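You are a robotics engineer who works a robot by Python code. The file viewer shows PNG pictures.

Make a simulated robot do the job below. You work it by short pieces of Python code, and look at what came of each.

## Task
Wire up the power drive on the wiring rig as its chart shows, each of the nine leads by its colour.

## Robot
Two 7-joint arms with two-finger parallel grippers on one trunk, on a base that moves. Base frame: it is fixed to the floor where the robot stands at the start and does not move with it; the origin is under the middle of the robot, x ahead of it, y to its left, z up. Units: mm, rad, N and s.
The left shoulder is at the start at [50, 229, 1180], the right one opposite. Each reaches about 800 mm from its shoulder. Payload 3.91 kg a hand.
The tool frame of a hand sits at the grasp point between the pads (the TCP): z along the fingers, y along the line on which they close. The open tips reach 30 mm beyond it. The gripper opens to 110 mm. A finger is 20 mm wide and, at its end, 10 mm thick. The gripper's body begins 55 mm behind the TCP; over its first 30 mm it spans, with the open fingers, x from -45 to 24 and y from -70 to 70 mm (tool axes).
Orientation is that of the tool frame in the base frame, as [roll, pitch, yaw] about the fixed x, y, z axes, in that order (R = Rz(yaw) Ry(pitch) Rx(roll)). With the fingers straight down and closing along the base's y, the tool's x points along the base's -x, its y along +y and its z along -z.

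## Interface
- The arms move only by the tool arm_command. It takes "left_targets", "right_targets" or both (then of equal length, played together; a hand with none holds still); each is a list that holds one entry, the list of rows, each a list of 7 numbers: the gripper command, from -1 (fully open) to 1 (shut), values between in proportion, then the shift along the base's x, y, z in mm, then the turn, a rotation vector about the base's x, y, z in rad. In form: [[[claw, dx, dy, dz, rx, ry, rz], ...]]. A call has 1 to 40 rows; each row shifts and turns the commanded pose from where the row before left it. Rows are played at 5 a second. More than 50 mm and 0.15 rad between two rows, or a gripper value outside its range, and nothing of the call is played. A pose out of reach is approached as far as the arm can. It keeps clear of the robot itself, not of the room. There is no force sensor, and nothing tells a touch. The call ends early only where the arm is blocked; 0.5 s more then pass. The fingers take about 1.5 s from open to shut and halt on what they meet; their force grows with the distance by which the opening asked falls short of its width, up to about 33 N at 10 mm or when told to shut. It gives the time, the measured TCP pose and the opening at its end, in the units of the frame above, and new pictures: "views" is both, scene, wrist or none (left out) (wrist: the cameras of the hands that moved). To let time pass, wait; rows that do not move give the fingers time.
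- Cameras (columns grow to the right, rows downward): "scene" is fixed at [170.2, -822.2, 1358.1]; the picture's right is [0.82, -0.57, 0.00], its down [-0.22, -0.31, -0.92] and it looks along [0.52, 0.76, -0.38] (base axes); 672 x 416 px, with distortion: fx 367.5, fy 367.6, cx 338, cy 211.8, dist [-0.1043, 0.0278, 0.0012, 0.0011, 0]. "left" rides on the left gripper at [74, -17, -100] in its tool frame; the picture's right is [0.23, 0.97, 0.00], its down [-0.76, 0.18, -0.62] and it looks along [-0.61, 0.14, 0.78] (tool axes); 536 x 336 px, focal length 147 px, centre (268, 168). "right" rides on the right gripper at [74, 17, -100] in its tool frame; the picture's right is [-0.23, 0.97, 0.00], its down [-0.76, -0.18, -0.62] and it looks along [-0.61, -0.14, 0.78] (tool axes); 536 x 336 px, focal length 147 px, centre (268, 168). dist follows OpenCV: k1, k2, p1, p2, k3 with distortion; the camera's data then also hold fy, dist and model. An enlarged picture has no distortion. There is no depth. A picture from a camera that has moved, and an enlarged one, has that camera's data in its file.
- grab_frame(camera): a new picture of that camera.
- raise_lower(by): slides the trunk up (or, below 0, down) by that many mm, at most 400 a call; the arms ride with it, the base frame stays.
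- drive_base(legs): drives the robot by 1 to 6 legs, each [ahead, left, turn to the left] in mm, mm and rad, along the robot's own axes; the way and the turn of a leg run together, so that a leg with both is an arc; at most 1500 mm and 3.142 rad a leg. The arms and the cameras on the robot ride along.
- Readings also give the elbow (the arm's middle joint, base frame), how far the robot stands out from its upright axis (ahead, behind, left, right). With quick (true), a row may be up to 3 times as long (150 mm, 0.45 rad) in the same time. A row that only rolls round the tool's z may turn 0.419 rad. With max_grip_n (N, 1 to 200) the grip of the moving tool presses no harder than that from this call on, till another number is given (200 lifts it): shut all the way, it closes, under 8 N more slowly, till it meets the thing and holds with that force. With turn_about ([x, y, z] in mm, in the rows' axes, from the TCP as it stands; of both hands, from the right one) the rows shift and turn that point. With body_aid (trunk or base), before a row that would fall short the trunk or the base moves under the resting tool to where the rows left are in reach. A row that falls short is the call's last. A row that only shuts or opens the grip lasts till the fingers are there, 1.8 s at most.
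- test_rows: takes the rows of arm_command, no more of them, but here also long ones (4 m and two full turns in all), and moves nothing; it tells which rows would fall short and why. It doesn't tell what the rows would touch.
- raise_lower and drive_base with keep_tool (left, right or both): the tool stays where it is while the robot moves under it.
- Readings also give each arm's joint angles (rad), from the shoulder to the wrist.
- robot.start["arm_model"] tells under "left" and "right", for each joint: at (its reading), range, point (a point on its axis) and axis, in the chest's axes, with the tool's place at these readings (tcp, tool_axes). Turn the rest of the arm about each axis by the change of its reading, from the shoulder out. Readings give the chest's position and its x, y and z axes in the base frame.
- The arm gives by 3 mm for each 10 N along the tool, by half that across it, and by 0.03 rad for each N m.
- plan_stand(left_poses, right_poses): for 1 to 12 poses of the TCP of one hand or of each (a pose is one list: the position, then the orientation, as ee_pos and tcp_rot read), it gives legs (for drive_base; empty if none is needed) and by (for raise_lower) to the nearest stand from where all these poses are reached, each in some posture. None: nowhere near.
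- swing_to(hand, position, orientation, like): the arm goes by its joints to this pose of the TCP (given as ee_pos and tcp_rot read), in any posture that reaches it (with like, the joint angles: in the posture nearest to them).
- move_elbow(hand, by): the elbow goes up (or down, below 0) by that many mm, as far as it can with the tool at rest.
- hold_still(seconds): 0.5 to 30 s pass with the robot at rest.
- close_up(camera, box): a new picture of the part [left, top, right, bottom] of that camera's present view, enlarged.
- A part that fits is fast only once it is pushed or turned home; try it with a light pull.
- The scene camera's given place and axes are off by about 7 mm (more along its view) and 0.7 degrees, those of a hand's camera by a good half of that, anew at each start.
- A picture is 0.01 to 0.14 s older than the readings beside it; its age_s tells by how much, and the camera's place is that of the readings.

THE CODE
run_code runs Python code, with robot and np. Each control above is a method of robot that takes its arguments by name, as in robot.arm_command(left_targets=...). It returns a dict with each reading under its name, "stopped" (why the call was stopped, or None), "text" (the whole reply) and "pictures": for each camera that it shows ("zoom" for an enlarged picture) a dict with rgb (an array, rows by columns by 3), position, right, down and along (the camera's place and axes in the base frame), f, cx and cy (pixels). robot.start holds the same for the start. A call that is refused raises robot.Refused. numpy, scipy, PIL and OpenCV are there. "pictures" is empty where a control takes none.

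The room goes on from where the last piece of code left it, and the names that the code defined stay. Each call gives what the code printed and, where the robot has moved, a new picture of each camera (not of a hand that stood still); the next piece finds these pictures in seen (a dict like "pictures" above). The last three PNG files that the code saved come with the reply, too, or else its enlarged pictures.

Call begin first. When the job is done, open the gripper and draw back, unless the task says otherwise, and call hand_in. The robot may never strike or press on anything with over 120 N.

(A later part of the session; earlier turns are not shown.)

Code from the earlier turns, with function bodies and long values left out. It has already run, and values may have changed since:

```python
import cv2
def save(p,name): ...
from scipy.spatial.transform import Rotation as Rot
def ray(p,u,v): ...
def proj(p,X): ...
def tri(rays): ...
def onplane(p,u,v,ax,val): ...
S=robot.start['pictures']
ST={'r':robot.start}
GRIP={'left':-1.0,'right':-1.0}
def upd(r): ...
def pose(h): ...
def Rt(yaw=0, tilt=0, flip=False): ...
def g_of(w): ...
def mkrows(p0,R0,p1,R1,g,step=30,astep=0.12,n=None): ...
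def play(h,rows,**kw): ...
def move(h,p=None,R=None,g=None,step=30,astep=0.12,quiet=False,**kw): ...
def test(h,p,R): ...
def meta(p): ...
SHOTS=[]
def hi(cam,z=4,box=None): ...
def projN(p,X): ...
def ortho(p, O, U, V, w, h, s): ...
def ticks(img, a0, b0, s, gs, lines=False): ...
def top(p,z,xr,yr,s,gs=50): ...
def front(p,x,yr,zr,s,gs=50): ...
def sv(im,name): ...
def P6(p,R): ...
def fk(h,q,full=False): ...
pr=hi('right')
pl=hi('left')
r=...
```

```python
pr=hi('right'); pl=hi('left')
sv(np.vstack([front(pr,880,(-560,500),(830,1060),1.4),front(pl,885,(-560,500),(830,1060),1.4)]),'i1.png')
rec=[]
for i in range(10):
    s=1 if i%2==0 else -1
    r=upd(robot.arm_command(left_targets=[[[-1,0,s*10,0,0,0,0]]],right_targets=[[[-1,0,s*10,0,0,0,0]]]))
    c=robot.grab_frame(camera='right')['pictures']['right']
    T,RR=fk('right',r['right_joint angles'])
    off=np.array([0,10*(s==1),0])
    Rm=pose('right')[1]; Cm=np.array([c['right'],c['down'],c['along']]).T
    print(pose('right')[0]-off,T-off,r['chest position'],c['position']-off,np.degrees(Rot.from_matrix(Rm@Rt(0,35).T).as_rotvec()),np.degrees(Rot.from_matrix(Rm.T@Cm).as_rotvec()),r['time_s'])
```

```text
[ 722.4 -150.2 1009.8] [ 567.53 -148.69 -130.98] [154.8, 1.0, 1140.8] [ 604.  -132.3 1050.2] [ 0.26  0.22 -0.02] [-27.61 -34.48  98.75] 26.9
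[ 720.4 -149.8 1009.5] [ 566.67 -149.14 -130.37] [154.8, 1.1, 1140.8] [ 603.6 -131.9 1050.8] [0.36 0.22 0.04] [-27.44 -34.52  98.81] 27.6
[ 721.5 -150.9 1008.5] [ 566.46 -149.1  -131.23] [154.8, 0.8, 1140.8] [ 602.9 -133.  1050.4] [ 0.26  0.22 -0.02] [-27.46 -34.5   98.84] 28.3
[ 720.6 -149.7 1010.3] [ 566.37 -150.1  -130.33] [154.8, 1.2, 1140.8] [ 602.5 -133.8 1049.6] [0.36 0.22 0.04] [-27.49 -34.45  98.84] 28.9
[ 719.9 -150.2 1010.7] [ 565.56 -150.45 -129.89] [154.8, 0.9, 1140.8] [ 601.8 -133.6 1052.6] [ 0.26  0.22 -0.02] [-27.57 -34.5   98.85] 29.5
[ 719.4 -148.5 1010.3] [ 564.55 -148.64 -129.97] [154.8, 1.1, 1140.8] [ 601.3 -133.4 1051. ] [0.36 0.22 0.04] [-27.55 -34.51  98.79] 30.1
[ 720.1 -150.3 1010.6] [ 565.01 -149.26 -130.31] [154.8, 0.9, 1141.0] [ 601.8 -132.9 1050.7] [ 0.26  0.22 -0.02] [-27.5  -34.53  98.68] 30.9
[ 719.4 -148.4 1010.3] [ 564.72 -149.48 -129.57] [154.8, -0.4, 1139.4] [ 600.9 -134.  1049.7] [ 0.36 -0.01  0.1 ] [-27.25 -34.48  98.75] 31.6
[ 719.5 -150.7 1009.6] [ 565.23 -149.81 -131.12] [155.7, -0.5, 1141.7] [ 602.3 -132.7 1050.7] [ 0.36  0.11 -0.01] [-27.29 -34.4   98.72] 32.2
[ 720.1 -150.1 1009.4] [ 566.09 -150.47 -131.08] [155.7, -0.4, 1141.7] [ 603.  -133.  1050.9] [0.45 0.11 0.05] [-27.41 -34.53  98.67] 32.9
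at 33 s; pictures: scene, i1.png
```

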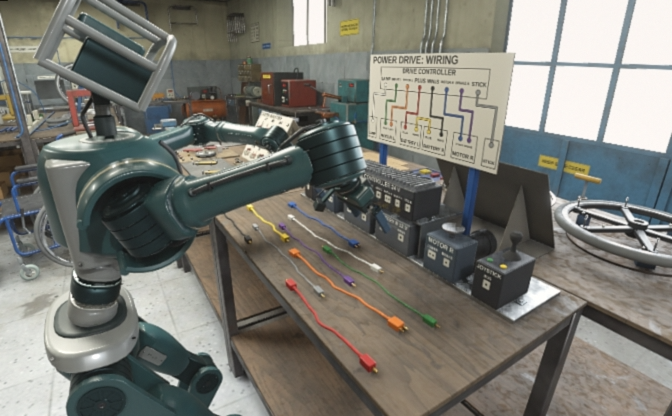

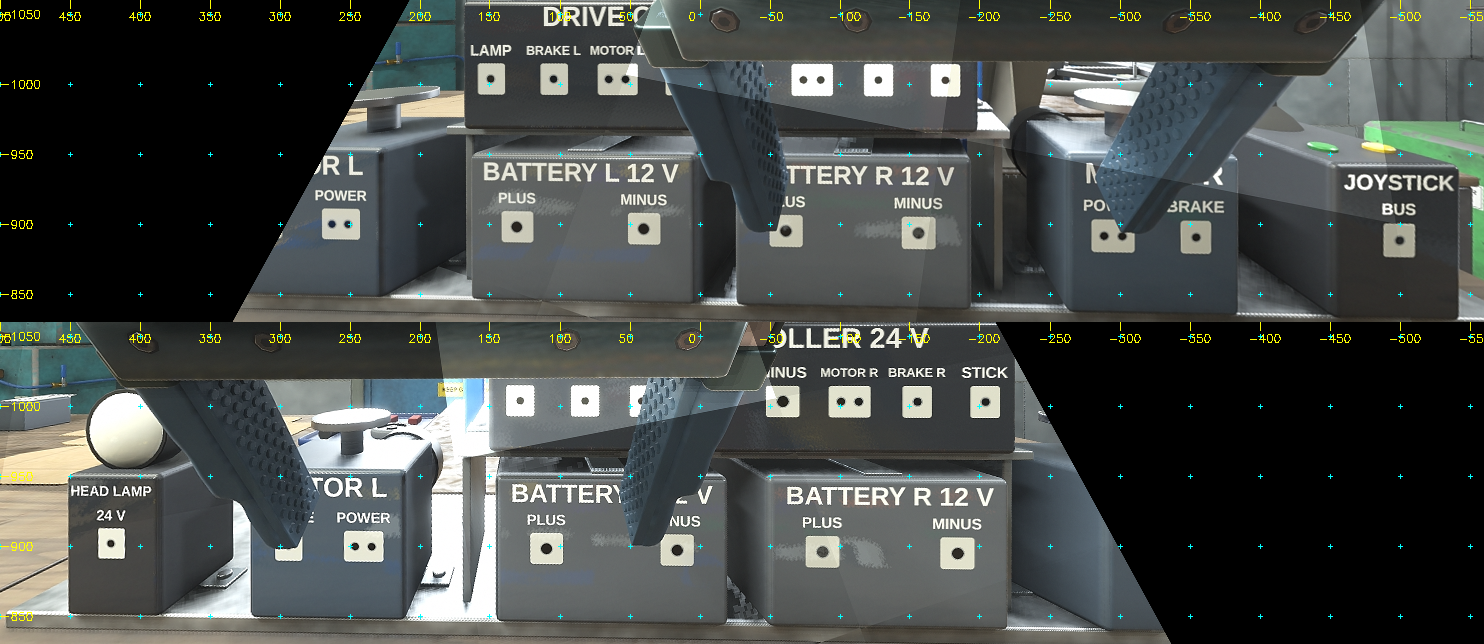

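```python
CAL=[pr['id'],pl['id']]
def both(pl_,Rl,pr_,Rr,step=30,astep=0.12,gl=None,gr=None,quiet=False,**kw):
    if gl is not None: GRIP['left']=gl
    if gr is not None: GRIP['right']=gr
    a=pose('left'); b=pose('right')
    n=max(len(mkrows(*a,pl_,Rl,0,step,astep)),len(mkrows(*b,pr_,Rr,0,step,astep)))
    L=mkrows(*a,pl_,Rl,GRIP['left'],n=n); Rr_=mkrows(*b,pr_,Rr,GRIP['right'],n=n)
    for i in range(0,n,40):
        r=upd(robot.arm_command(left_targets=[L[i:i+40]],right_targets=[Rr_[i:i+40]],**kw))
        if r['stopped']: print('STOPPED',r['stopped']); break
    if not quiet:
        for h,p,R in (('left',pl_,Rl),('right',pr_,Rr)):
            p2,R2=pose(h); print(h,'at',p2,'err',p2-p,'rot',np.degrees(Rot.from_matrix(R2@R.T).as_rotvec()),'w',r[h+'_width'],'elbow',r[h+'_elbow'])
    return r
plan=[([760,330,985],Rt(0,35),[760,-20,1000],Rt(0,45)),
      ([760,60,1010],Rt(0,45),[760,-330,985],Rt(0,35)),
      ([700,200,1040],Rt(25,45),[700,-200,1040],Rt(-25,45)),
      ([720,260,1000],Rt(-25,40),[720,-260,1000],Rt(25,40))]
for a,b,c,d in plan:
    r=both(a,b,c,d)
    CAL+= [hi('right')['id'],hi('left')['id']]
print(CAL)
```

```text
left at [ 725.5  174.7 1007.1] err [ -34.5 -155.3   22.1] rot [-0.22  0.16 -0.  ] w 109.9 elbow [445.0, 423.6, 1164.0]
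right at [ 721.1 -139.  1008.9] err [ -38.9 -119.     8.9] rot [0.21 9.08 0.02] w 110.1 elbow [457.0, -383.4, 1241.0]
left at [ 759.6   63.  1010.3] err [-0.4  3.   0.3] rot [ 0.11 -0.21  0.31] w 109.9 elbow [498.5, 331.6, 1162.8]
right at [ 761.5 -330.   986.4] err [1.5 0.  1.4] rot [-0.12 -0.01  0.24] w 110.1 elbow [399.5, -450.3, 1241.1]
left at [ 702.   197.5 1040.1] err [ 2.  -2.5  0.1] rot [ 0.11 -0.18 -0.08] w 109.9 elbow [452.3, 412.9, 1177.7]
right at [ 699.7 -200.8 1037. ] err [-0.3 -0.8 -3. ] rot [ 0.12  0.1  -0.41] w 110.1 elbow [435.1, -384.8, 1280.5]
left at [718.9 259.6 998.3] err [-1.1 -0.4 -1.7] rot [-0.02  0.33 -0.15] w 109.9 elbow [369.1, 491.2, 1152.7]
right at [ 721.9 -258.  1001.1] err [1.9 2.  1.1] rot [ 0.23 -0.33  0.36] w 110.1 elbow [370.8, -465.6, 1251.6]
[5, 6, 7, 8, 9, 10, 11, 12, 13, 14]
at 40 s; pictures: scene, right, left, 236_zoom.png, 237_zoom.png, 238_zoom.png
```

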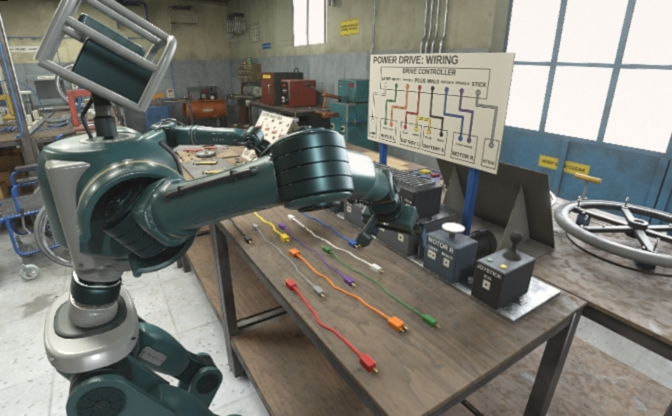

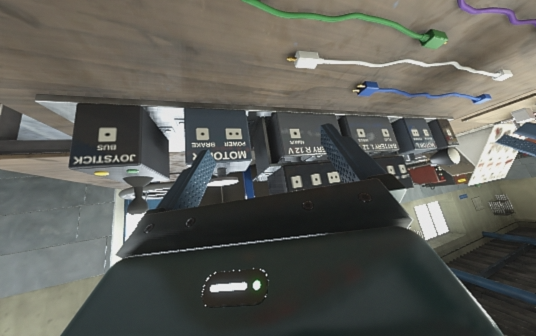

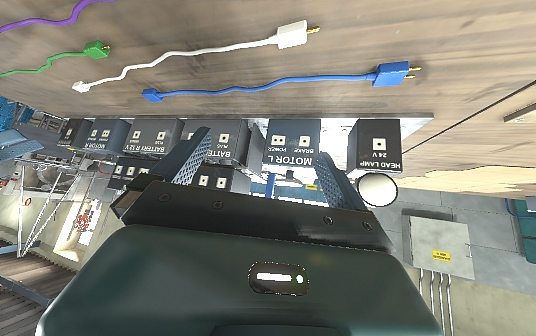

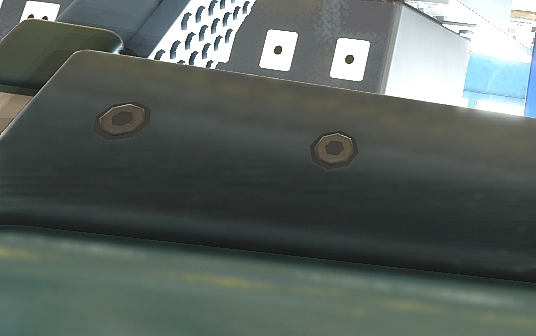

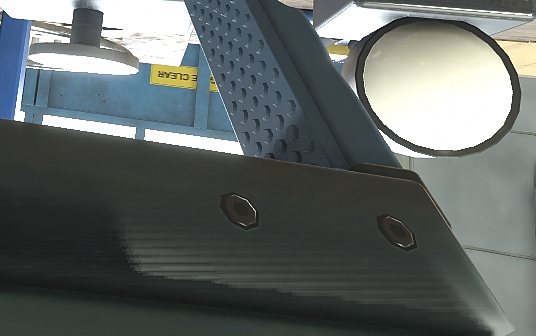

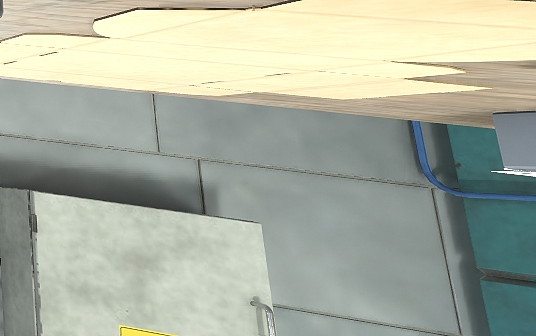

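```python
from scipy.optimize import least_squares
from scipy import ndimage as ndi
H0={'cLAMP':(140,1006),'cBL':(94,1006),'cMLa':(55,1006),'cMLb':(43,1006),'cPLUS':(3,1006),'cMINUS':(-42,1006),'cMRa':(-82,1006),'cMRb':(-94,1006),'cBR':(-134,1006),'cSTICK':(-179,1006),
    'lamp':(412,904),'mlB':(288,904),'mlPa':(243,904),'mlPb':(231,904),'blP':(118,904),'blM':(28,904),'brP':(-72,904),'brM':(-162,904),'mrPa':(-280,904),'mrPb':(-292,904),'mrB':(-340,904),'joy':(-470,904)}
HOLE={k:np.array([862+0.027*y,y,z],float) for k,(y,z) in H0.items()}
def blobs(p,x0=862,slope=0.027,s=4,dbg=None):
    O=np.array([x0+slope*480,480,1040.]);U=np.array([-slope,-1,0]);V=np.array([0,0,-1.])
    im=ortho(p,O,U,V,1020*s,170*s,s); g=cv2.GaussianBlur(im.astype(np.float32).mean(2),(0,0),1.0)
    cl=cv2.morphologyEx(g,cv2.MORPH_CLOSE,cv2.getStructuringElement(cv2.MORPH_ELLIPSE,(11*s+1,11*s+1)))
    lab,n=ndi.label((g<0.6*cl)&(cl>120))
    out=[]
    for i,sl in enumerate(ndi.find_objects(lab)):
        m=lab[sl]==i+1; a=m.sum()/s/s; hh,ww=m.shape
        if not(10<a<70) or abs(hh/ww-1)>0.25 or abs(m.sum()/(hh*ww*np.pi/4)-1)>0.13: continue
        cy,cx=ndi.center_of_mass(m); cy+=sl[0].start; cx+=sl[1].start
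        rr=np.sqrt(a/np.pi)*s; th=np.linspace(0,2*np.pi,32,endpoint=False)
        ring=ndi.map_coordinates(g,[cy+(rr+2.2*s)*np.sin(th),cx+(rr+2.2*s)*np.cos(th)],order=1)
        if ring.min()<0.72*ring.max() or ring.min()<100: continue
        X=O+U*(cx+.5)/s+V*(cy+.5)/s
        out.append((X,proj(p,X),2*rr/s))
    return out
for i in CAL:
    b=blobs(SHOTS[i]); print(i,SHOTS[i]['cam'],[(round(X[1],1),round(X[2],1),round(d,1)) for X,uv,d in sorted(b,key=lambda t:(-round(t[0][2]/100),-t[0][1]))].__repr__().replace('np.float64',''))
sv(np.zeros((8,8,3),np.uint8),'x.png')
```

```text
5 right [((134.9), (1006.0), (5.3)), ((91.3), (1006.1), (5.2)), ((53.4), (1006.1), (5.3)), ((41.9), (1006.2), (5.3)), ((-78.1), (1006.3), (4.9)), ((-89.6), (1006.4), (4.9)), ((-127.7), (1006.4), (4.8)), ((-171.8), (1006.5), (4.9)), ((246.7), (906.0), (5.2)), ((235.3), (906.0), (5.2)), ((116.8), (906.0), (7.4)), ((29.5), (906.0), (7.4)), ((-66.4), (906.0), (7.4)), ((-154.2), (906.0), (7.4)), ((-274.2), (906.0), (5.4)), ((-332.7), (906.0), (5.3)), ((-459.3), (906.0), (5.4))]
6 left [((128.7), (1007.0), (4.7)), ((85.8), (1007.0), (4.7)), ((-42.7), (1007.2), (7.4)), ((-79.9), (1007.2), (5.3)), ((-91.2), (1007.3), (5.3)), ((-128.3), (1007.3), (5.2)), ((-171.0), (1007.5), (5.2)), ((408.6), (908.0), (5.2)), ((254.4), (948.2), (8.1)), ((239.7), (908.5), (5.3)), ((228.5), (908.4), (5.3)), ((111.2), (908.8), (7.4)), ((25.5), (909.0), (7.4)), ((-68.2), (909.4), (7.2)), ((-153.6), (909.6), (7.4))]
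7 right [((133.9), (1004.6), (5.2)), ((90.3), (1004.7), (5.2)), ((52.4), (1004.7), (5.3)), ((41.0), (1004.8), (5.3)), ((-78.9), (1005.0), (5.0)), ((-90.3), (1005.0), (4.9)), ((-128.4), (1005.1), (4.8)), ((-172.4), (1005.2), (5.2)), ((246.0), (904.6), (5.2)), ((234.6), (904.6), (5.2)), ((116.0), (904.7), (7.4)), ((28.7), (904.7), (7.5)), ((-67.2), (904.8), (7.4)), ((-154.9), (904.8), (7.4)), ((-274.7), (904.9), (5.3)), ((-286.2), (904.9), (5.3)), ((-332.9), (904.9), (5.3)), ((-459.2), (905.0), (5.3))]
8 left [((128.1), (1008.0), (4.8)), ((85.4), (1008.1), (4.9)), ((-42.8), (1008.1), (7.4)), ((-80.0), (1008.1), (5.2)), ((-91.1), (1008.1), (5.3)), ((-128.2), (1008.1), (5.2)), ((406.7), (910.0), (5.2)), ((284.2), (910.1), (5.2)), ((278.4), (949.7), (8.0)), ((253.4), (949.7), (8.0)), ((238.8), (910.1), (5.2)), ((227.6), (910.1), (5.3)), ((110.9), (910.3), (7.4)), ((25.4), (910.3), (7.3)), ((-68.1), (910.5), (7.3)), ((-153.3), (910.5), (7.4))]
9 right [((-66.2), (1006.8), (5.4)), ((-77.7), (1006.8), (5.4)), ((-116.0), (1006.8), (5.4)), ((-160.3), (1006.9), (5.4)), ((-54.6), (905.7), (7.5)), ((-142.7), (905.6), (7.6)), ((-263.4), (905.5), (5.3)), ((-274.0), (946.6), (8.2)), ((-275.0), (905.6), (5.3)), ((-299.9), (946.6), (8.2)), ((-322.0), (905.5), (5.3)), ((-449.3), (905.5), (5.3))]
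10 left [((130.2), (1009.0), (5.2)), ((87.1), (1009.1), (5.2)), ((49.7), (1009.2), (4.9)), ((38.4), (1009.2), (5.0)), ((1.1), (1009.3), (7.4)), ((-79.0), (1009.6), (5.3)), ((-90.3), (1009.6), (5.3)), ((-127.5), (1009.7), (5.2)), ((-170.3), (1009.9), (5.2)), ((410.1), (909.6), (5.2)), ((286.7), (910.1), (5.3)), ((280.7), (949.9), (7.9)), ((255.7), (950.0), (7.9)), ((241.0), (910.3), (5.3)), ((229.7), (910.3), (5.3)), ((112.3), (910.8), (7.4)), ((26.4), (911.1), (7.4)), ((-67.5), (911.6), (7.2)), ((-153.0), (911.9), (7.3))]
11 right [((3.8), (1004.9), (7.6)), ((-40.2), (1005.0), (7.6)), ((-78.4), (1005.0), (5.4)), ((-90.0), (1005.0), (5.4)), ((-128.3), (1005.1), (5.4)), ((-66.6), (904.1), (7.5)), ((-154.8), (904.1), (7.5)), ((-275.6), (904.0), (5.3)), ((-286.0), (944.9), (8.1)), ((-287.2), (904.0), (5.3)), ((-311.9), (944.9), (8.1)), ((-334.4), (904.0), (5.3)), ((-461.9), (903.9), (5.3))]
12 left [((87.6), (1008.0), (5.2)), ((50.3), (1008.0), (5.3)), ((39.1), (1008.0), (5.3)), ((1.8), (1008.1), (7.4)), ((410.1), (909.8), (5.2)), ((287.0), (909.9), (5.3)), ((281.3), (949.6), (8.1)), ((256.2), (949.6), (8.1)), ((241.6), (909.9), (5.3)), ((230.3), (909.9), (5.3)), ((113.3), (910.0), (7.4)), ((27.5), (910.1), (7.4))]
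13 right [((140.2), (1005.8), (5.2)), ((96.8), (1005.9), (4.2)), ((-71.1), (1006.3), (4.6)), ((-82.5), (1006.4), (4.6)), ((-120.3), (1006.5), (4.7)), ((-163.9), (1006.6), (4.6)), ((419.5), (906.1), (4.7)), ((296.6), (906.3), (5.0)), ((265.1), (946.5), (7.5)), ((251.0), (906.3), (5.1)), ((239.7), (906.3), (5.1)), ((122.0), (906.4), (7.3)), ((35.5), (906.5), (7.3)), ((-146.6), (906.8), (7.4)), ((-265.4), (907.0), (5.3)), ((-275.8), (947.3), (8.1)), ((-276.8), (907.0), (5.3)), ((-301.3), (947.4), (8.0)), ((-323.1), (907.1), (5.3)), ((-448.2), (907.3), (5.3))]
14 left [((274.3), (950.7), (8.1)), ((124.0), (1009.5), (4.8)), ((81.2), (1009.6), (4.8)), ((-131.4), (1010.0), (5.3)), ((-173.6), (1010.1), (5.3)), ((-305.5), (952.4), (7.7)), ((402.7), (910.5), (5.2)), ((279.9), (911.0), (5.1)), ((234.4), (911.1), (5.3)), ((223.2), (911.2), (5.3)), ((106.7), (911.7), (7.3)), ((-71.5), (912.3), (7.5)), ((-156.2), (912.6), (7.5)), ((-271.3), (913.0), (5.4)), ((-282.4), (913.1), (5.5)), ((-327.0), (913.2), (5.4)), ((-446.9), (913.7), (5.3))]
at 40 s; pictures: x.png
```

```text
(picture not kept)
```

```python
H0={'cLAMP':(132,1007),'cBL':(89,1007),'cMLa':(51.5,1007),'cMLb':(40,1007),'cPLUS':(2.5,1007),'cMINUS':(-41,1007),'cMRa':(-79,1007),'cMRb':(-90.3,1007),'cBR':(-128,1007),'cSTICK':(-171.5,1007),
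    'lamp':(413,907),'mlB':(289,907),'mlPa':(243,907),'mlPb':(231.7,907),'blP':(114,907),'blM':(27.5,907),'brP':(-67,907),'brM':(-154,907),'mrPa':(-274,907),'mrPb':(-285.5,907),'mrB':(-331,907),'joy':(-456,907)}
HN=list(H0)
HOLE={k:np.array([862+0.027*y,y,z],float) for k,(y,z) in H0.items()}
def match(p,b,tol=5):
    b=[t for t in b if abs(t[0][2]-948)>20]
    HP=np.array([HOLE[k][1:] for k in HN]); B=np.array([t[0][1:] for t in b]); best=None
    for dy in np.arange(-14,14.1,1):
      for sc in (-0.02,-0.01,0,0.01,0.02):
        Bc=B+np.c_[dy+sc*(B[:,0]-p['position'][1]),np.zeros(len(B))]
        D=np.abs(Bc[:,None,0]-HP[None,:,0])+1000*(np.abs(Bc[:,None,1]-HP[None,:,1])>20)
        c=np.minimum(D.min(1),tol).sum()+0.02*abs(dy)
        if best is None or c<best[0]: best=(c,D)
    D=best[1]
    return {HN[D[i].argmin()]:b[i][1] for i in range(len(b)) if D[i].min()<tol}
for i in CAL: SHOTS[i]['obs']=match(SHOTS[i],blobs(SHOTS[i]))
def Cm(p): 
    M=np.array([p['right'],p['down'],p['along']]).T; u,s,vt=np.linalg.svd(M); return u@vt
NOM={}
for h in ('left','right'):
    ss=[p for p in SHOTS if p['cam']==h]
    t=np.array([p['R'].T@(p['position']-p['tcp']) for p in ss]); Rr=Rot.from_matrix([p['R'].T@Cm(p) for p in ss])
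    print(h,t.mean(0),t.std(0),np.degrees((Rr*Rr.mean().inv()).as_rotvec()).std(0)); print(Rr.mean().as_matrix().T.round(4).tolist())
    NOM[h]=(np.array([74,-17 if h=='left' else 17,-100.]),Rr.mean().as_matrix())
def rv(v): return Rot.from_rotvec(v).as_matrix()
def bundle(ids):
    n=len(ids); nh=len(HN)
    def unpack(x):
        Hh=x[:3*nh].reshape(-1,3); mt={'left':x[3*nh:3*nh+6],'right':x[3*nh+6:3*nh+12]}; d=x[3*nh+12:].reshape(-1,6); return Hh,mt,d
    def res(x,split=False):
        Hh,mt,d=unpack(x); out=[]; px=[]
        for k,i in enumerate(ids):
            p=SHOTS[i]; h=p['cam']; T=p['tcp']+d[k,:3]; R=rv(d[k,3:])@p['R']
            out+=[d[k,:3]/0.8,d[k,3:]/0.002]
            out+=[(T+R@NOM[h][0]-p['position'])/0.9, Rot.from_matrix(R@NOM[h][1]@Cm(p).T).as_rotvec()/0.002]
            c=T+R@(NOM[h][0]+mt[h][:3]); C=R@NOM[h][1]@rv(mt[h][3:])
            idx=[HN.index(k_) for k_ in p['obs']]; uv=np.array(list(p['obs'].values()))
            Q=(Hh[idx]-c)@C; e=np.c_[p['cx']+p['f']*Q[:,0]/Q[:,2],p['cy']+p['f']*Q[:,1]/Q[:,2]]-uv
            out.append(e.ravel()/0.25); px.append(e)
        for h in mt: out+=[mt[h][:3]/4,mt[h][3:]/0.008]
        return px if split else np.concatenate(out)
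    x0=np.r_[np.array([HOLE[k] for k in HN]).ravel(),np.zeros(12+6*n)]
    s=least_squares(res,x0,loss='soft_l1',f_scale=2,x_scale='jac')
    Hh,mt,d=unpack(s.x); cov=np.linalg.inv(s.jac.T@s.jac); sd=np.sqrt(np.diag(cov))
    print('px rms',[round(float(np.sqrt((e**2).mean())),2) for e in res(s.x,True)])
    for h,o in (('left',0),('right',6)): print(h,mt[h][:3],np.degrees(mt[h][3:]),'sd',sd[3*nh+o:3*nh+o+3],np.degrees(sd[3*nh+o+3:3*nh+o+6]))
    return Hh,mt,d
Hh,mt,dd=bundle(CAL)
for k,v in zip(HN,Hh): print(k,v)
print(dd[:,:3].std(0),np.degrees(dd[:,3:]).std(0))
```

```text
left [  74.04  -16.6  -100.79] [0.76 0.81 0.95] [0.1  0.07 0.04]
[[0.2269, 0.9739, 0.0003], [-0.7615, 0.1776, -0.6233], [-0.6071, 0.1412, 0.782]]
right [  74.05   16.97 -100.1 ] [1.58 1.28 0.66] [0.07 0.07 0.05]
[[-0.2275, 0.9738, -0.0005], [-0.7613, -0.1782, -0.6235], [-0.6072, -0.1414, 0.7818]]
px rms [0.03, 0.03, 0.04, 0.04, 0.02, 0.05, 0.04, 0.03, 0.02, 0.03]
left [ 3.25  0.99 -3.22] [ 0.18 -0.23  0.15] sd [1.58 0.94 1.62] [0.1  0.12 0.1 ]
right [-1.49  4.42 -0.33] [0.1  0.13 0.1 ] sd [1.51 0.94 1.67] [0.1  0.12 0.11]
cLAMP [ 854.51  128.37 1008.58]
cBL [ 853.3    86.53 1008.57]
cMLa [ 852.21   50.14 1008.55]
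cMLb [ 851.88   39.18 1008.54]
cPLUS [ 850.96    2.78 1008.53]
cMINUS [ 849.79  -39.05 1008.55]
cMRa [ 848.69  -75.41 1008.52]
cMRb [ 848.37  -86.38 1008.52]
cBR [ 847.3  -122.76 1008.53]
cSTICK [ 846.11 -164.63 1008.53]
lamp [862.4  400.32 912.95]
mlB [858.98 280.81 912.92]
mlPa [857.68 236.49 912.87]
mlPb [857.37 225.54 912.86]
blP [854.07 111.45 912.86]
blM [851.61  27.74 912.83]
brP [849.05 -63.96 912.85]
brM [ 846.6  -147.67  912.82]
mrPa [ 843.31 -261.78  912.78]
mrPb [ 842.96 -272.72  912.8 ]
mrB [ 841.65 -317.06  912.8 ]
joy [ 838.15 -436.57  912.81]
[0.53 0.49 0.52] [0.05 0.04 0.08]
at 40 s; pictures: none, as the robot has not moved
```

```python
RIG={'cLAMP':(147,96),'cBL':(105,96),'cMLa':(68.5,96),'cMLb':(57.5,96),'cPLUS':(21,96),'cMINUS':(-21,96),'cMRa':(-57.5,96),'cMRb':(-68.5,96),'cBR':(-105,96),'cSTICK':(-147,96),
    'lamp':(420,0),'mlB':(300,0),'mlPa':(255.5,0),'mlPb':(244.5,0),'blP':(130,0),'blM':(46,0),'brP':(-46,0),'brM':(-130,0),'mrPa':(-244.5,0),'mrPb':(-255.5,0),'mrB':(-300,0),'joy':(-420,0)}
RL=np.array([[0,*RIG[k]] for k in HN],float)
def bundle2(ids):
    n=len(ids)
    def unpack(x):
        Hh=RL@rv([0,0,x[3]]).T+x[:3]; mt={'left':x[4:10],'right':x[10:16]}; d=x[16:].reshape(-1,6); return Hh,mt,d
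    def res(x,split=False):
        Hh,mt,d=unpack(x); out=[]; px=[]
        for k,i in enumerate(ids):
            p=SHOTS[i]; h=p['cam']; T=p['tcp']+d[k,:3]; R=rv(d[k,3:])@p['R']; raw=p.get('raw',p)
            out+=[d[k,:3]/0.8,d[k,3:]/0.0015]
            out+=[(T+R@NOM[h][0]-raw['position'])/0.8, Rot.from_matrix(R@NOM[h][1]@Cm(raw).T).as_rotvec()/0.0015]
            c=T+R@(NOM[h][0]+mt[h][:3]); C=R@NOM[h][1]@rv(mt[h][3:])
            idx=[HN.index(k_) for k_ in p['obs']]; uv=np.array(list(p['obs'].values()))
            Q=(Hh[idx]-c)@C; e=np.c_[p['cx']+p['f']*Q[:,0]/Q[:,2],p['cy']+p['f']*Q[:,1]/Q[:,2]]-uv
            out.append(e.ravel()/0.1); px.append(e)
        for h in mt: out+=[mt[h][:3]/3,mt[h][3:]/0.006]
        return px if split else np.concatenate(out)
    x0=np.r_[850.4,-18.1,912.8,-0.0285,np.zeros(12+6*n)]
    s=least_squares(res,x0,loss='soft_l1',f_scale=2,x_scale='jac')
    Hh,mt,d=unpack(s.x); cov=np.linalg.inv(s.jac.T@s.jac); sd=np.sqrt(np.diag(cov))
    print('px rms',[round(float(np.sqrt((e**2).mean())),2) for e in res(s.x,True)]); print('rig',s.x[:3],np.degrees(s.x[3]),sd[:3])
    for h,o in (('left',4),('right',10)): print(h,mt[h][:3],np.degrees(mt[h][3:]),'sd',sd[o:o+3],np.degrees(sd[o+3:o+6]))
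    return Hh,mt,d,s.x[:4]
def adopt(Hh,mt,rg):
    global RY,RO,RR_,MT
    for k,v in zip(HN,Hh): HOLE[k]=v
    RY=float(np.degrees(rg[3])); RO=rg[:3].copy(); RR_=rv([0,0,rg[3]])
    MT={h:(NOM[h][0]+mt[h][:3],NOM[h][1]@rv(mt[h][3:])) for h in mt}
Hh,mt,dd,rg=bundle2(CAL); adopt(Hh,mt,rg)
def setcam(p,c,C):
    p['position']=c; p['right'],p['down'],p['along']=C[:,0].copy(),C[:,1].copy(),C[:,2].copy()
def refine(p,use=True,verbose=False):
    if 'raw' not in p: p['raw']={k:np.array(p[k]) for k in ('position','right','down','along')}
    h=p['cam']; raw=p['raw']
    R2=Cm(raw)@NOM[h][1].T; R=Rot.from_matrix([p['R'],R2]).mean().as_matrix()
    T=(p['tcp']+raw['position']-R@NOM[h][0])/2
    setcam(p,T+R@MT[h][0],R@MT[h][1]); p['T']=T; p['Rf']=R; p['Tread']=T
    if not use: return p
    if 'obs' not in p:
        b=blobs(p,x0=RO[0]-RO[1]*np.tan(-np.radians(RY)),slope=np.tan(-np.radians(RY))); p['obs']={}
        for X,uv,d in b:
            D=[np.linalg.norm(X-HOLE[k]) for k in HN]
            if min(D)<4.5: p['obs'][HN[int(np.argmin(D))]]=uv
    if len(p['obs'])<1: 
        if verbose: print('no holes')
        return p
    X=np.array([HOLE[k] for k in p['obs']]); uv=np.array(list(p['obs'].values()))
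    def res(x):
        R_=rv(x[3:])@R; c=T+x[:3]+R_@MT[h][0]; Q=(X-c)@(R_@MT[h][1])
        e=np.c_[p['cx']+p['f']*Q[:,0]/Q[:,2],p['cy']+p['f']*Q[:,1]/Q[:,2]]-uv
        return np.r_[e.ravel()/0.15,x[:3]/1.0,x[3:]/0.0025]
    s=least_squares(res,np.zeros(6),loss='soft_l1',f_scale=2,x_scale='jac'); x=s.x
    p['Rf']=rv(x[3:])@R; p['T']=T+x[:3]; setcam(p,p['T']+p['Rf']@MT[h][0],p['Rf']@MT[h][1])
    p['sd']=np.sqrt(np.diag(np.linalg.inv(s.jac.T@s.jac)))[:3]
    if verbose: print(h,'holes',list(p['obs']),'rms px %.2f'%(0.15*np.sqrt((s.fun[:-6]**2).mean())),'dT',x[:3],'dR',np.degrees(x[3:]),'sd',p['sd'])
    return p
for i in CAL: refine(SHOTS[i])
def hp(im):
    g=im.astype(np.float32).mean(2); return cv2.GaussianBlur(g,(0,0),1)-cv2.GaussianBlur(g,(0,0),6)
for a,b,xr,yr in [(9,13,(745,815),(-400,-230)),(11,13,(745,815),(-400,-230)),(5,9,(745,815),(-400,-230)),(12,14,(720,800),(430,520)),(6,14,(720,800),(430,520))]:
    sc=[]; zs=np.arange(835,865,0.5)
    for z in zs:
        A=top(SHOTS[a],z,xr,yr,2,0);B=top(SHOTS[b],z,xr,yr,2,0); m=ndi.binary_erosion((A.sum(2)>0)&(B.sum(2)>0),iterations=14)
        sc.append(np.corrcoef(hp(A)[m],hp(B)[m])[0,1] if m.sum()>100 else 0)
    print(a,b,zs[np.argmax(sc)],round(max(sc),2))
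```

```text
px rms [0.04, 0.06, 0.05, 0.06, 0.04, 0.08, 0.03, 0.05, 0.04, 0.04]
rig [850.64 -18.31 911.96] -1.6676347718246796 [0.66 0.7  1.73]
left [ 3.93  1.3  -3.1 ] [ 0.18 -0.23  0.14] sd [1.29 0.77 1.38] [0.03 0.1  0.04]
right [-0.91  3.77 -0.33] [0.13 0.12 0.1 ] sd [1.24 0.77 1.43] [0.03 0.1  0.04]
9 13 849.5 0.78
11 13 850.0 0.81
5 9 850.0 0.83
12 14 850.0 0.95
6 14 850.0 0.95
at 40 s; pictures: none, as the robot has not moved
```

```python
GRIP['right']=g_of(30)
r=move('right',[560,-480,1200],Rt(-48,35))
print(r['text'])
uv=proj(S['scene'],[540,-460,1240]); print(uv)
z=robot.close_up(camera='scene',box=[uv[0]-110,uv[1]-68,uv[0]+110,uv[1]+68])['pictures']['zoom']; save(z,'j1.png'); zs_=z
T,R=pose('right')
for nm,l in [('tcp',[0,0,0]),('tip',[0,0,30]),('cam',[74,17,-100]),('b1',[-45,-70,-55]),('b2',[24,-70,-55])]: print(nm,proj(z,T+R@np.array(l)))
print(z['f']/np.linalg.norm(T-z['position']))
```

```text
right at [ 559.  -480.6 1201.6] err [-1.  -0.6  1.6] rot err deg [ 0.69  0.08 -0.05] w 29.8
time_s: 42.6
left_ee_pos: [718.6, 259.5, 998.3]
left_tcp_rot: [-3.138, 0.693, 2.705]
left_width: 109.9
left_joint angles: [1.651, 1.079, -1.656, 1.792, -1.759, 0.883, -2.787]
left_elbow: [369.1, 491.2, 1152.7]
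right_ee_pos: [559.0, -480.6, 1201.6]
right_tcp_rot: [3.133, 0.601, 2.298]
right_width: 29.8
right_joint angles: [-0.042, 1.937, 0.506, 1.862, -1.648, 1.672, -1.946]
right_elbow: [228.6, -514.2, 1260.3]
right joints allow a turn about the tool's z of: [4.887, -1.047]
trunk travel left (down, up): [-360.0, 143.0]
robot x, y, heading: [151.2, -0.7, -0.001]
stands out: [615.0, 295.0, 557.0, 584.0]
chest position: [153.6, -1.0, 1140.5]
chest axes: [[1.0, 0.0, 0.0001], [0.0, 1.0, 0.0001], [-0.0001, -0.0001, 1.0]]
[409.   152.32]
tcp [381.32 295.37]
tip [412.25 346.27]
cam [151.13 192.24]
b1 [410.19 178.74]
b2 [262.33 264.31]
2.0053916787410273
at 43 s; pictures: scene, right, j1.png
```

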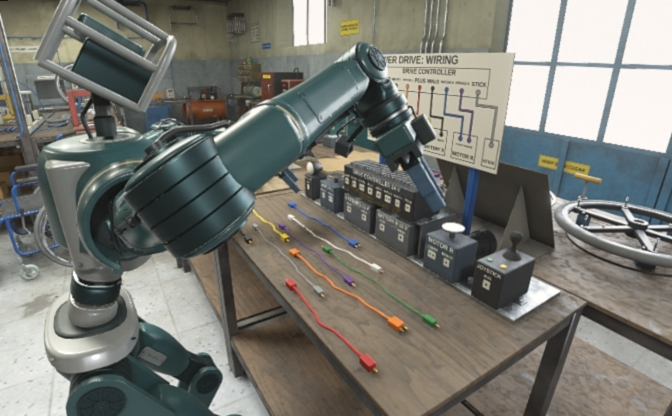

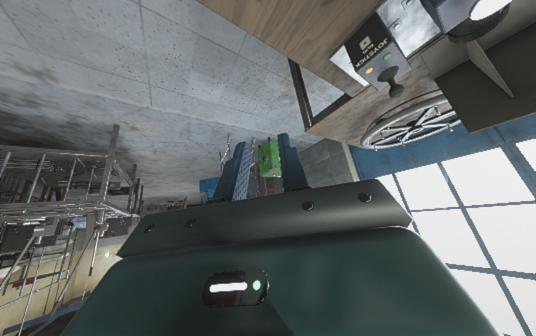

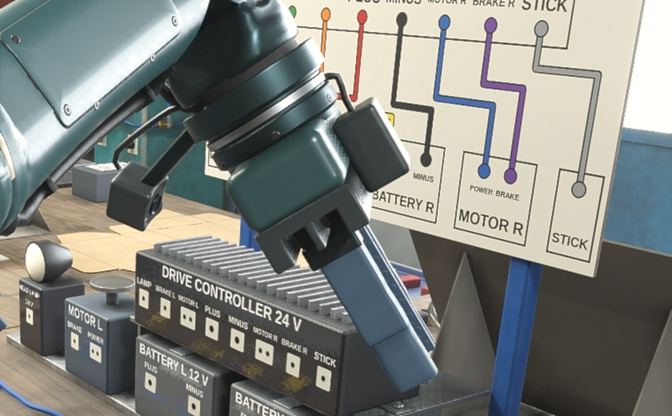

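```python
def chk(r,errs):
    if max(errs)>6 or r['stopped']:
        print('!!',[l for l in r['text'].split('\n') if not any(l.startswith(k) for k in ('left_','right_','time_s','trunk','robot x','stands','chest'))])
def move(h,p=None,R=None,g=None,step=30,astep=0.12,quiet=False,**kw):
    p0,R0=pose(h)
    p=p0 if p is None else np.array(p,float); R=R0 if R is None else R
    if g is not None: GRIP[h]=g
    r=play(h,mkrows(p0,R0,p,R,GRIP[h],step,astep),**kw)
    p2,R2=pose(h); e=np.degrees(Rot.from_matrix(R2@R.T).as_rotvec())
    if not quiet: print(h,'at',p2,'err',p2-p,'rot',e,'w',ST['r'][h+'_width'],'elbow',ST['r'][h+'_elbow'])
    chk(r,[np.linalg.norm(p2-p),3*np.linalg.norm(e)]); return r
def both(pl_,Rl,pr_,Rr,step=30,astep=0.12,gl=None,gr=None,quiet=False,**kw):
    if gl is not None: GRIP['left']=gl
    if gr is not None: GRIP['right']=gr
    a=pose('left'); b=pose('right')
    n=max(len(mkrows(*a,pl_,Rl,0,step,astep)),len(mkrows(*b,pr_,Rr,0,step,astep)))
    L=mkrows(*a,pl_,Rl,GRIP['left'],n=n); Rr_=mkrows(*b,pr_,Rr,GRIP['right'],n=n)
    for i in range(0,n,40):
        r=upd(robot.arm_command(left_targets=[L[i:i+40]],right_targets=[Rr_[i:i+40]],**kw))
        if r['stopped']: print('STOPPED',r['stopped']); break
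    es=[]
    for h,p,R in (('left',pl_,Rl),('right',pr_,Rr)):
        p2,R2=pose(h); e=np.degrees(Rot.from_matrix(R2@R.T).as_rotvec()); es+=[np.linalg.norm(p2-p),3*np.linalg.norm(e)]
        if not quiet: print(h,'at',p2,'err',p2-p,'rot',e,'w',r[h+'_width'],'elbow',r[h+'_elbow'])
    chk(r,es); return r
r=both([620,230,1100],Rt(0,0),[620,-230,1100],Rt(0,0),gl=-1,gr=-1)
pr=refine(hi('right'),verbose=True); pl=refine(hi('left'),verbose=True)
sv(np.vstack([top(pr,858,(460,860),(-560,560),1.3),top(pl,858,(460,860),(-560,560),1.3)]),'k1.png')
```

```text
left at [ 617.6  230.1 1101.6] err [-2.4  0.1  1.6] rot [ 0.44 -0.   -0.38] w 109.9 elbow [413.3, 442.4, 1226.4]
right at [ 619.2 -229.9 1100.5] err [-0.8  0.1  0.5] rot [-0.26 -0.46  0.38] w 109.9 elbow [382.2, -417.3, 1309.2]
right holes ['cBL', 'cMLa', 'cMLb', 'cLAMP', 'brM', 'joy', 'blP', 'mrPb', 'mrB', 'mrPa', 'mlB', 'mlPa', 'mlPb'] rms px 0.03 dT [ 0.37  0.5  -1.47] dR [ 0.07  0.04 -0.09] sd [0.12 0.09 0.2 ]
left holes ['cMRa', 'cMRb', 'cBR', 'cSTICK', 'blP', 'brP', 'brM', 'lamp', 'mlB', 'mlPb', 'mlPa', 'mrPa', 'mrPb', 'mrB'] rms px 0.03 dT [-0.35  0.78  0.21] dR [-0.02 -0.01  0.02] sd [0.12 0.08 0.2 ]
at 45 s; pictures: scene, right, left, k1.png
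```

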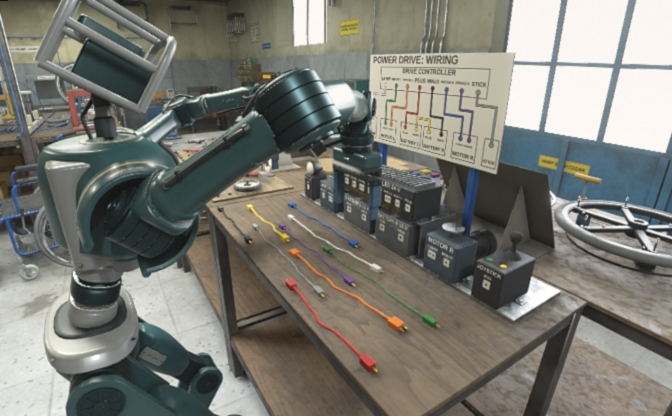

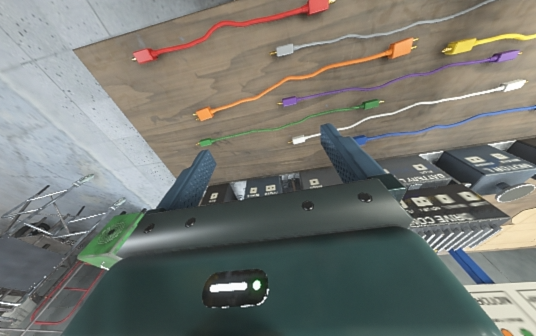

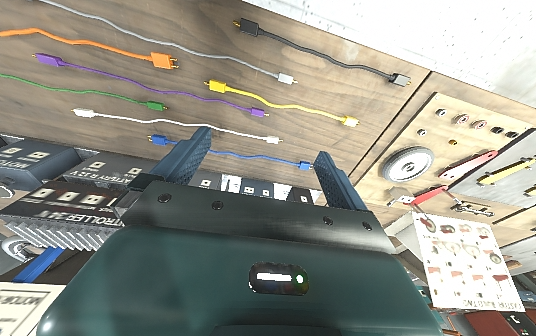

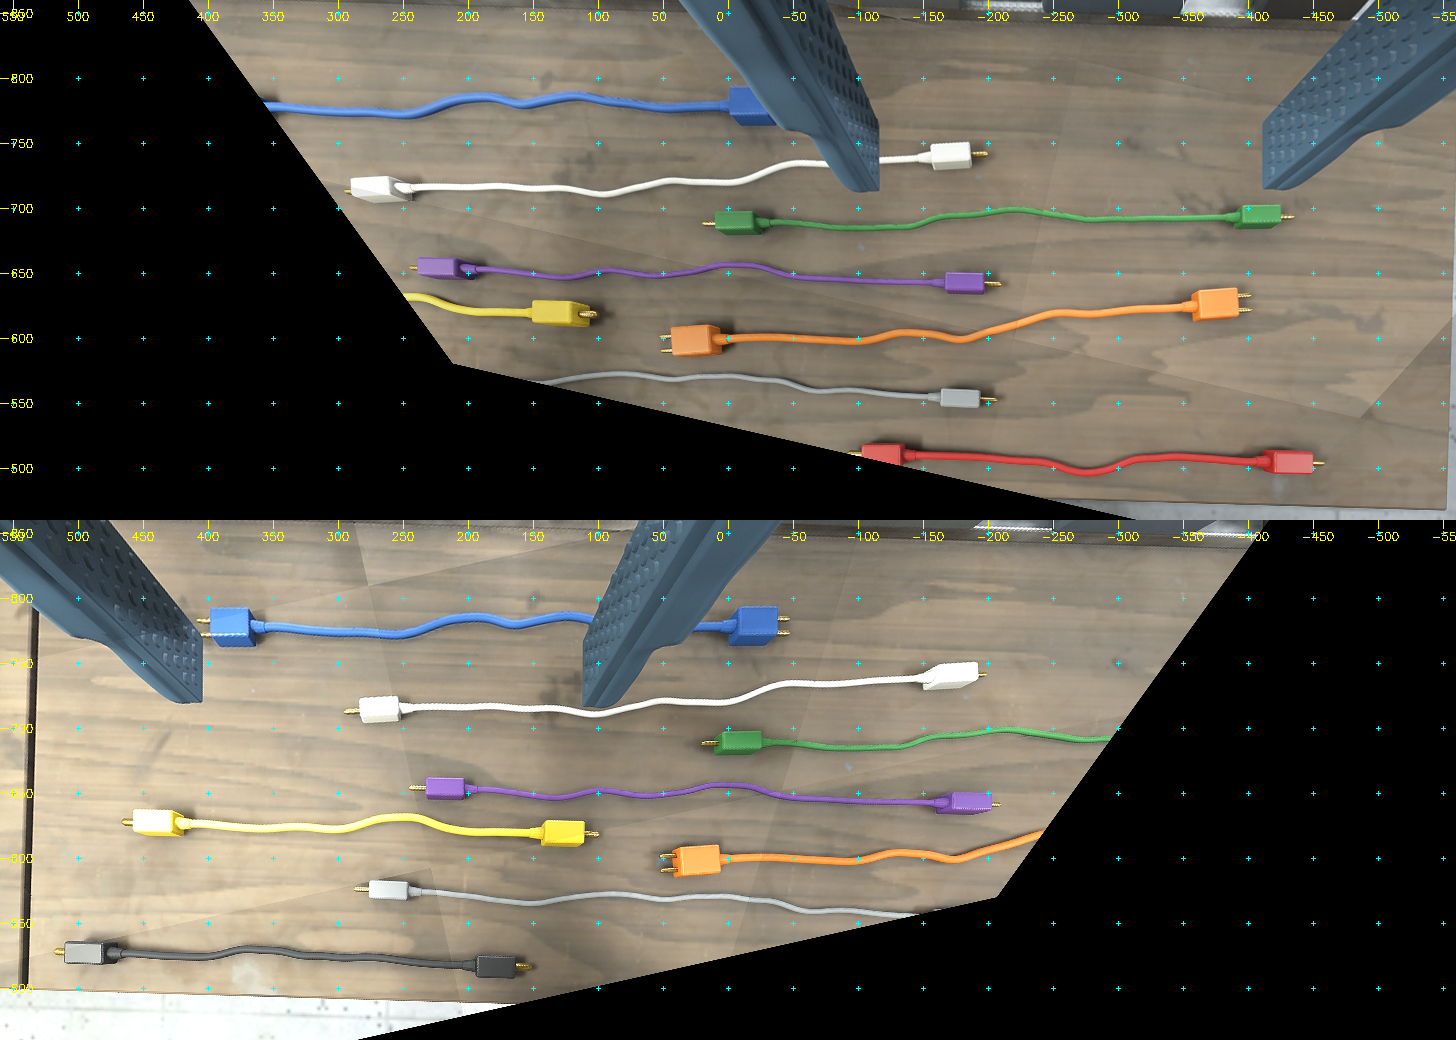

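```python
r=upd(robot.drive_base(legs=[[0,150,0]])); print(r['robot x, y, heading'],r['chest position'],r['stopped'])
r=move('right',[560,-150,1100],Rt(0,0))
print(test('left',[714,254,940],Rt(90,30)))
r=move('left',[714,254,1030],Rt(90,30),g=g_of(40))
r=move('left',[714,254,935],Rt(90,30))
pl=refine(hi('left',6,[134,56,402,168]),verbose=True)
sv(pl['rgb'][::-1,::-1].copy(),'l1.png'); print(pl['rgb'].shape)
```

```text
[153.8, 155.4, -0.002] [153.6, 154.4, 1138.7] None
right at [ 560.8 -152.8 1099.1] err [ 0.8 -2.8 -0.9] rot [ 0.09 -0.17  0.21] w 109.9 elbow [314.1, -326.6, 1285.1]
every row is in reach
left at [ 715.1  253.7 1029.7] err [ 1.1 -0.3 -0.3] rot [ 0.14 -0.02 -0.31] w 39.8 elbow [506.3, 370.6, 1215.4]
left at [714.8 253.8 933.8] err [ 0.8 -0.2 -1.2] rot [0.25 0.02 0.23] w 39.8 elbow [512.4, 370.7, 1167.3]
no holes
(672, 1608, 3)
at 53 s; pictures: scene, right, left, l1.png
```

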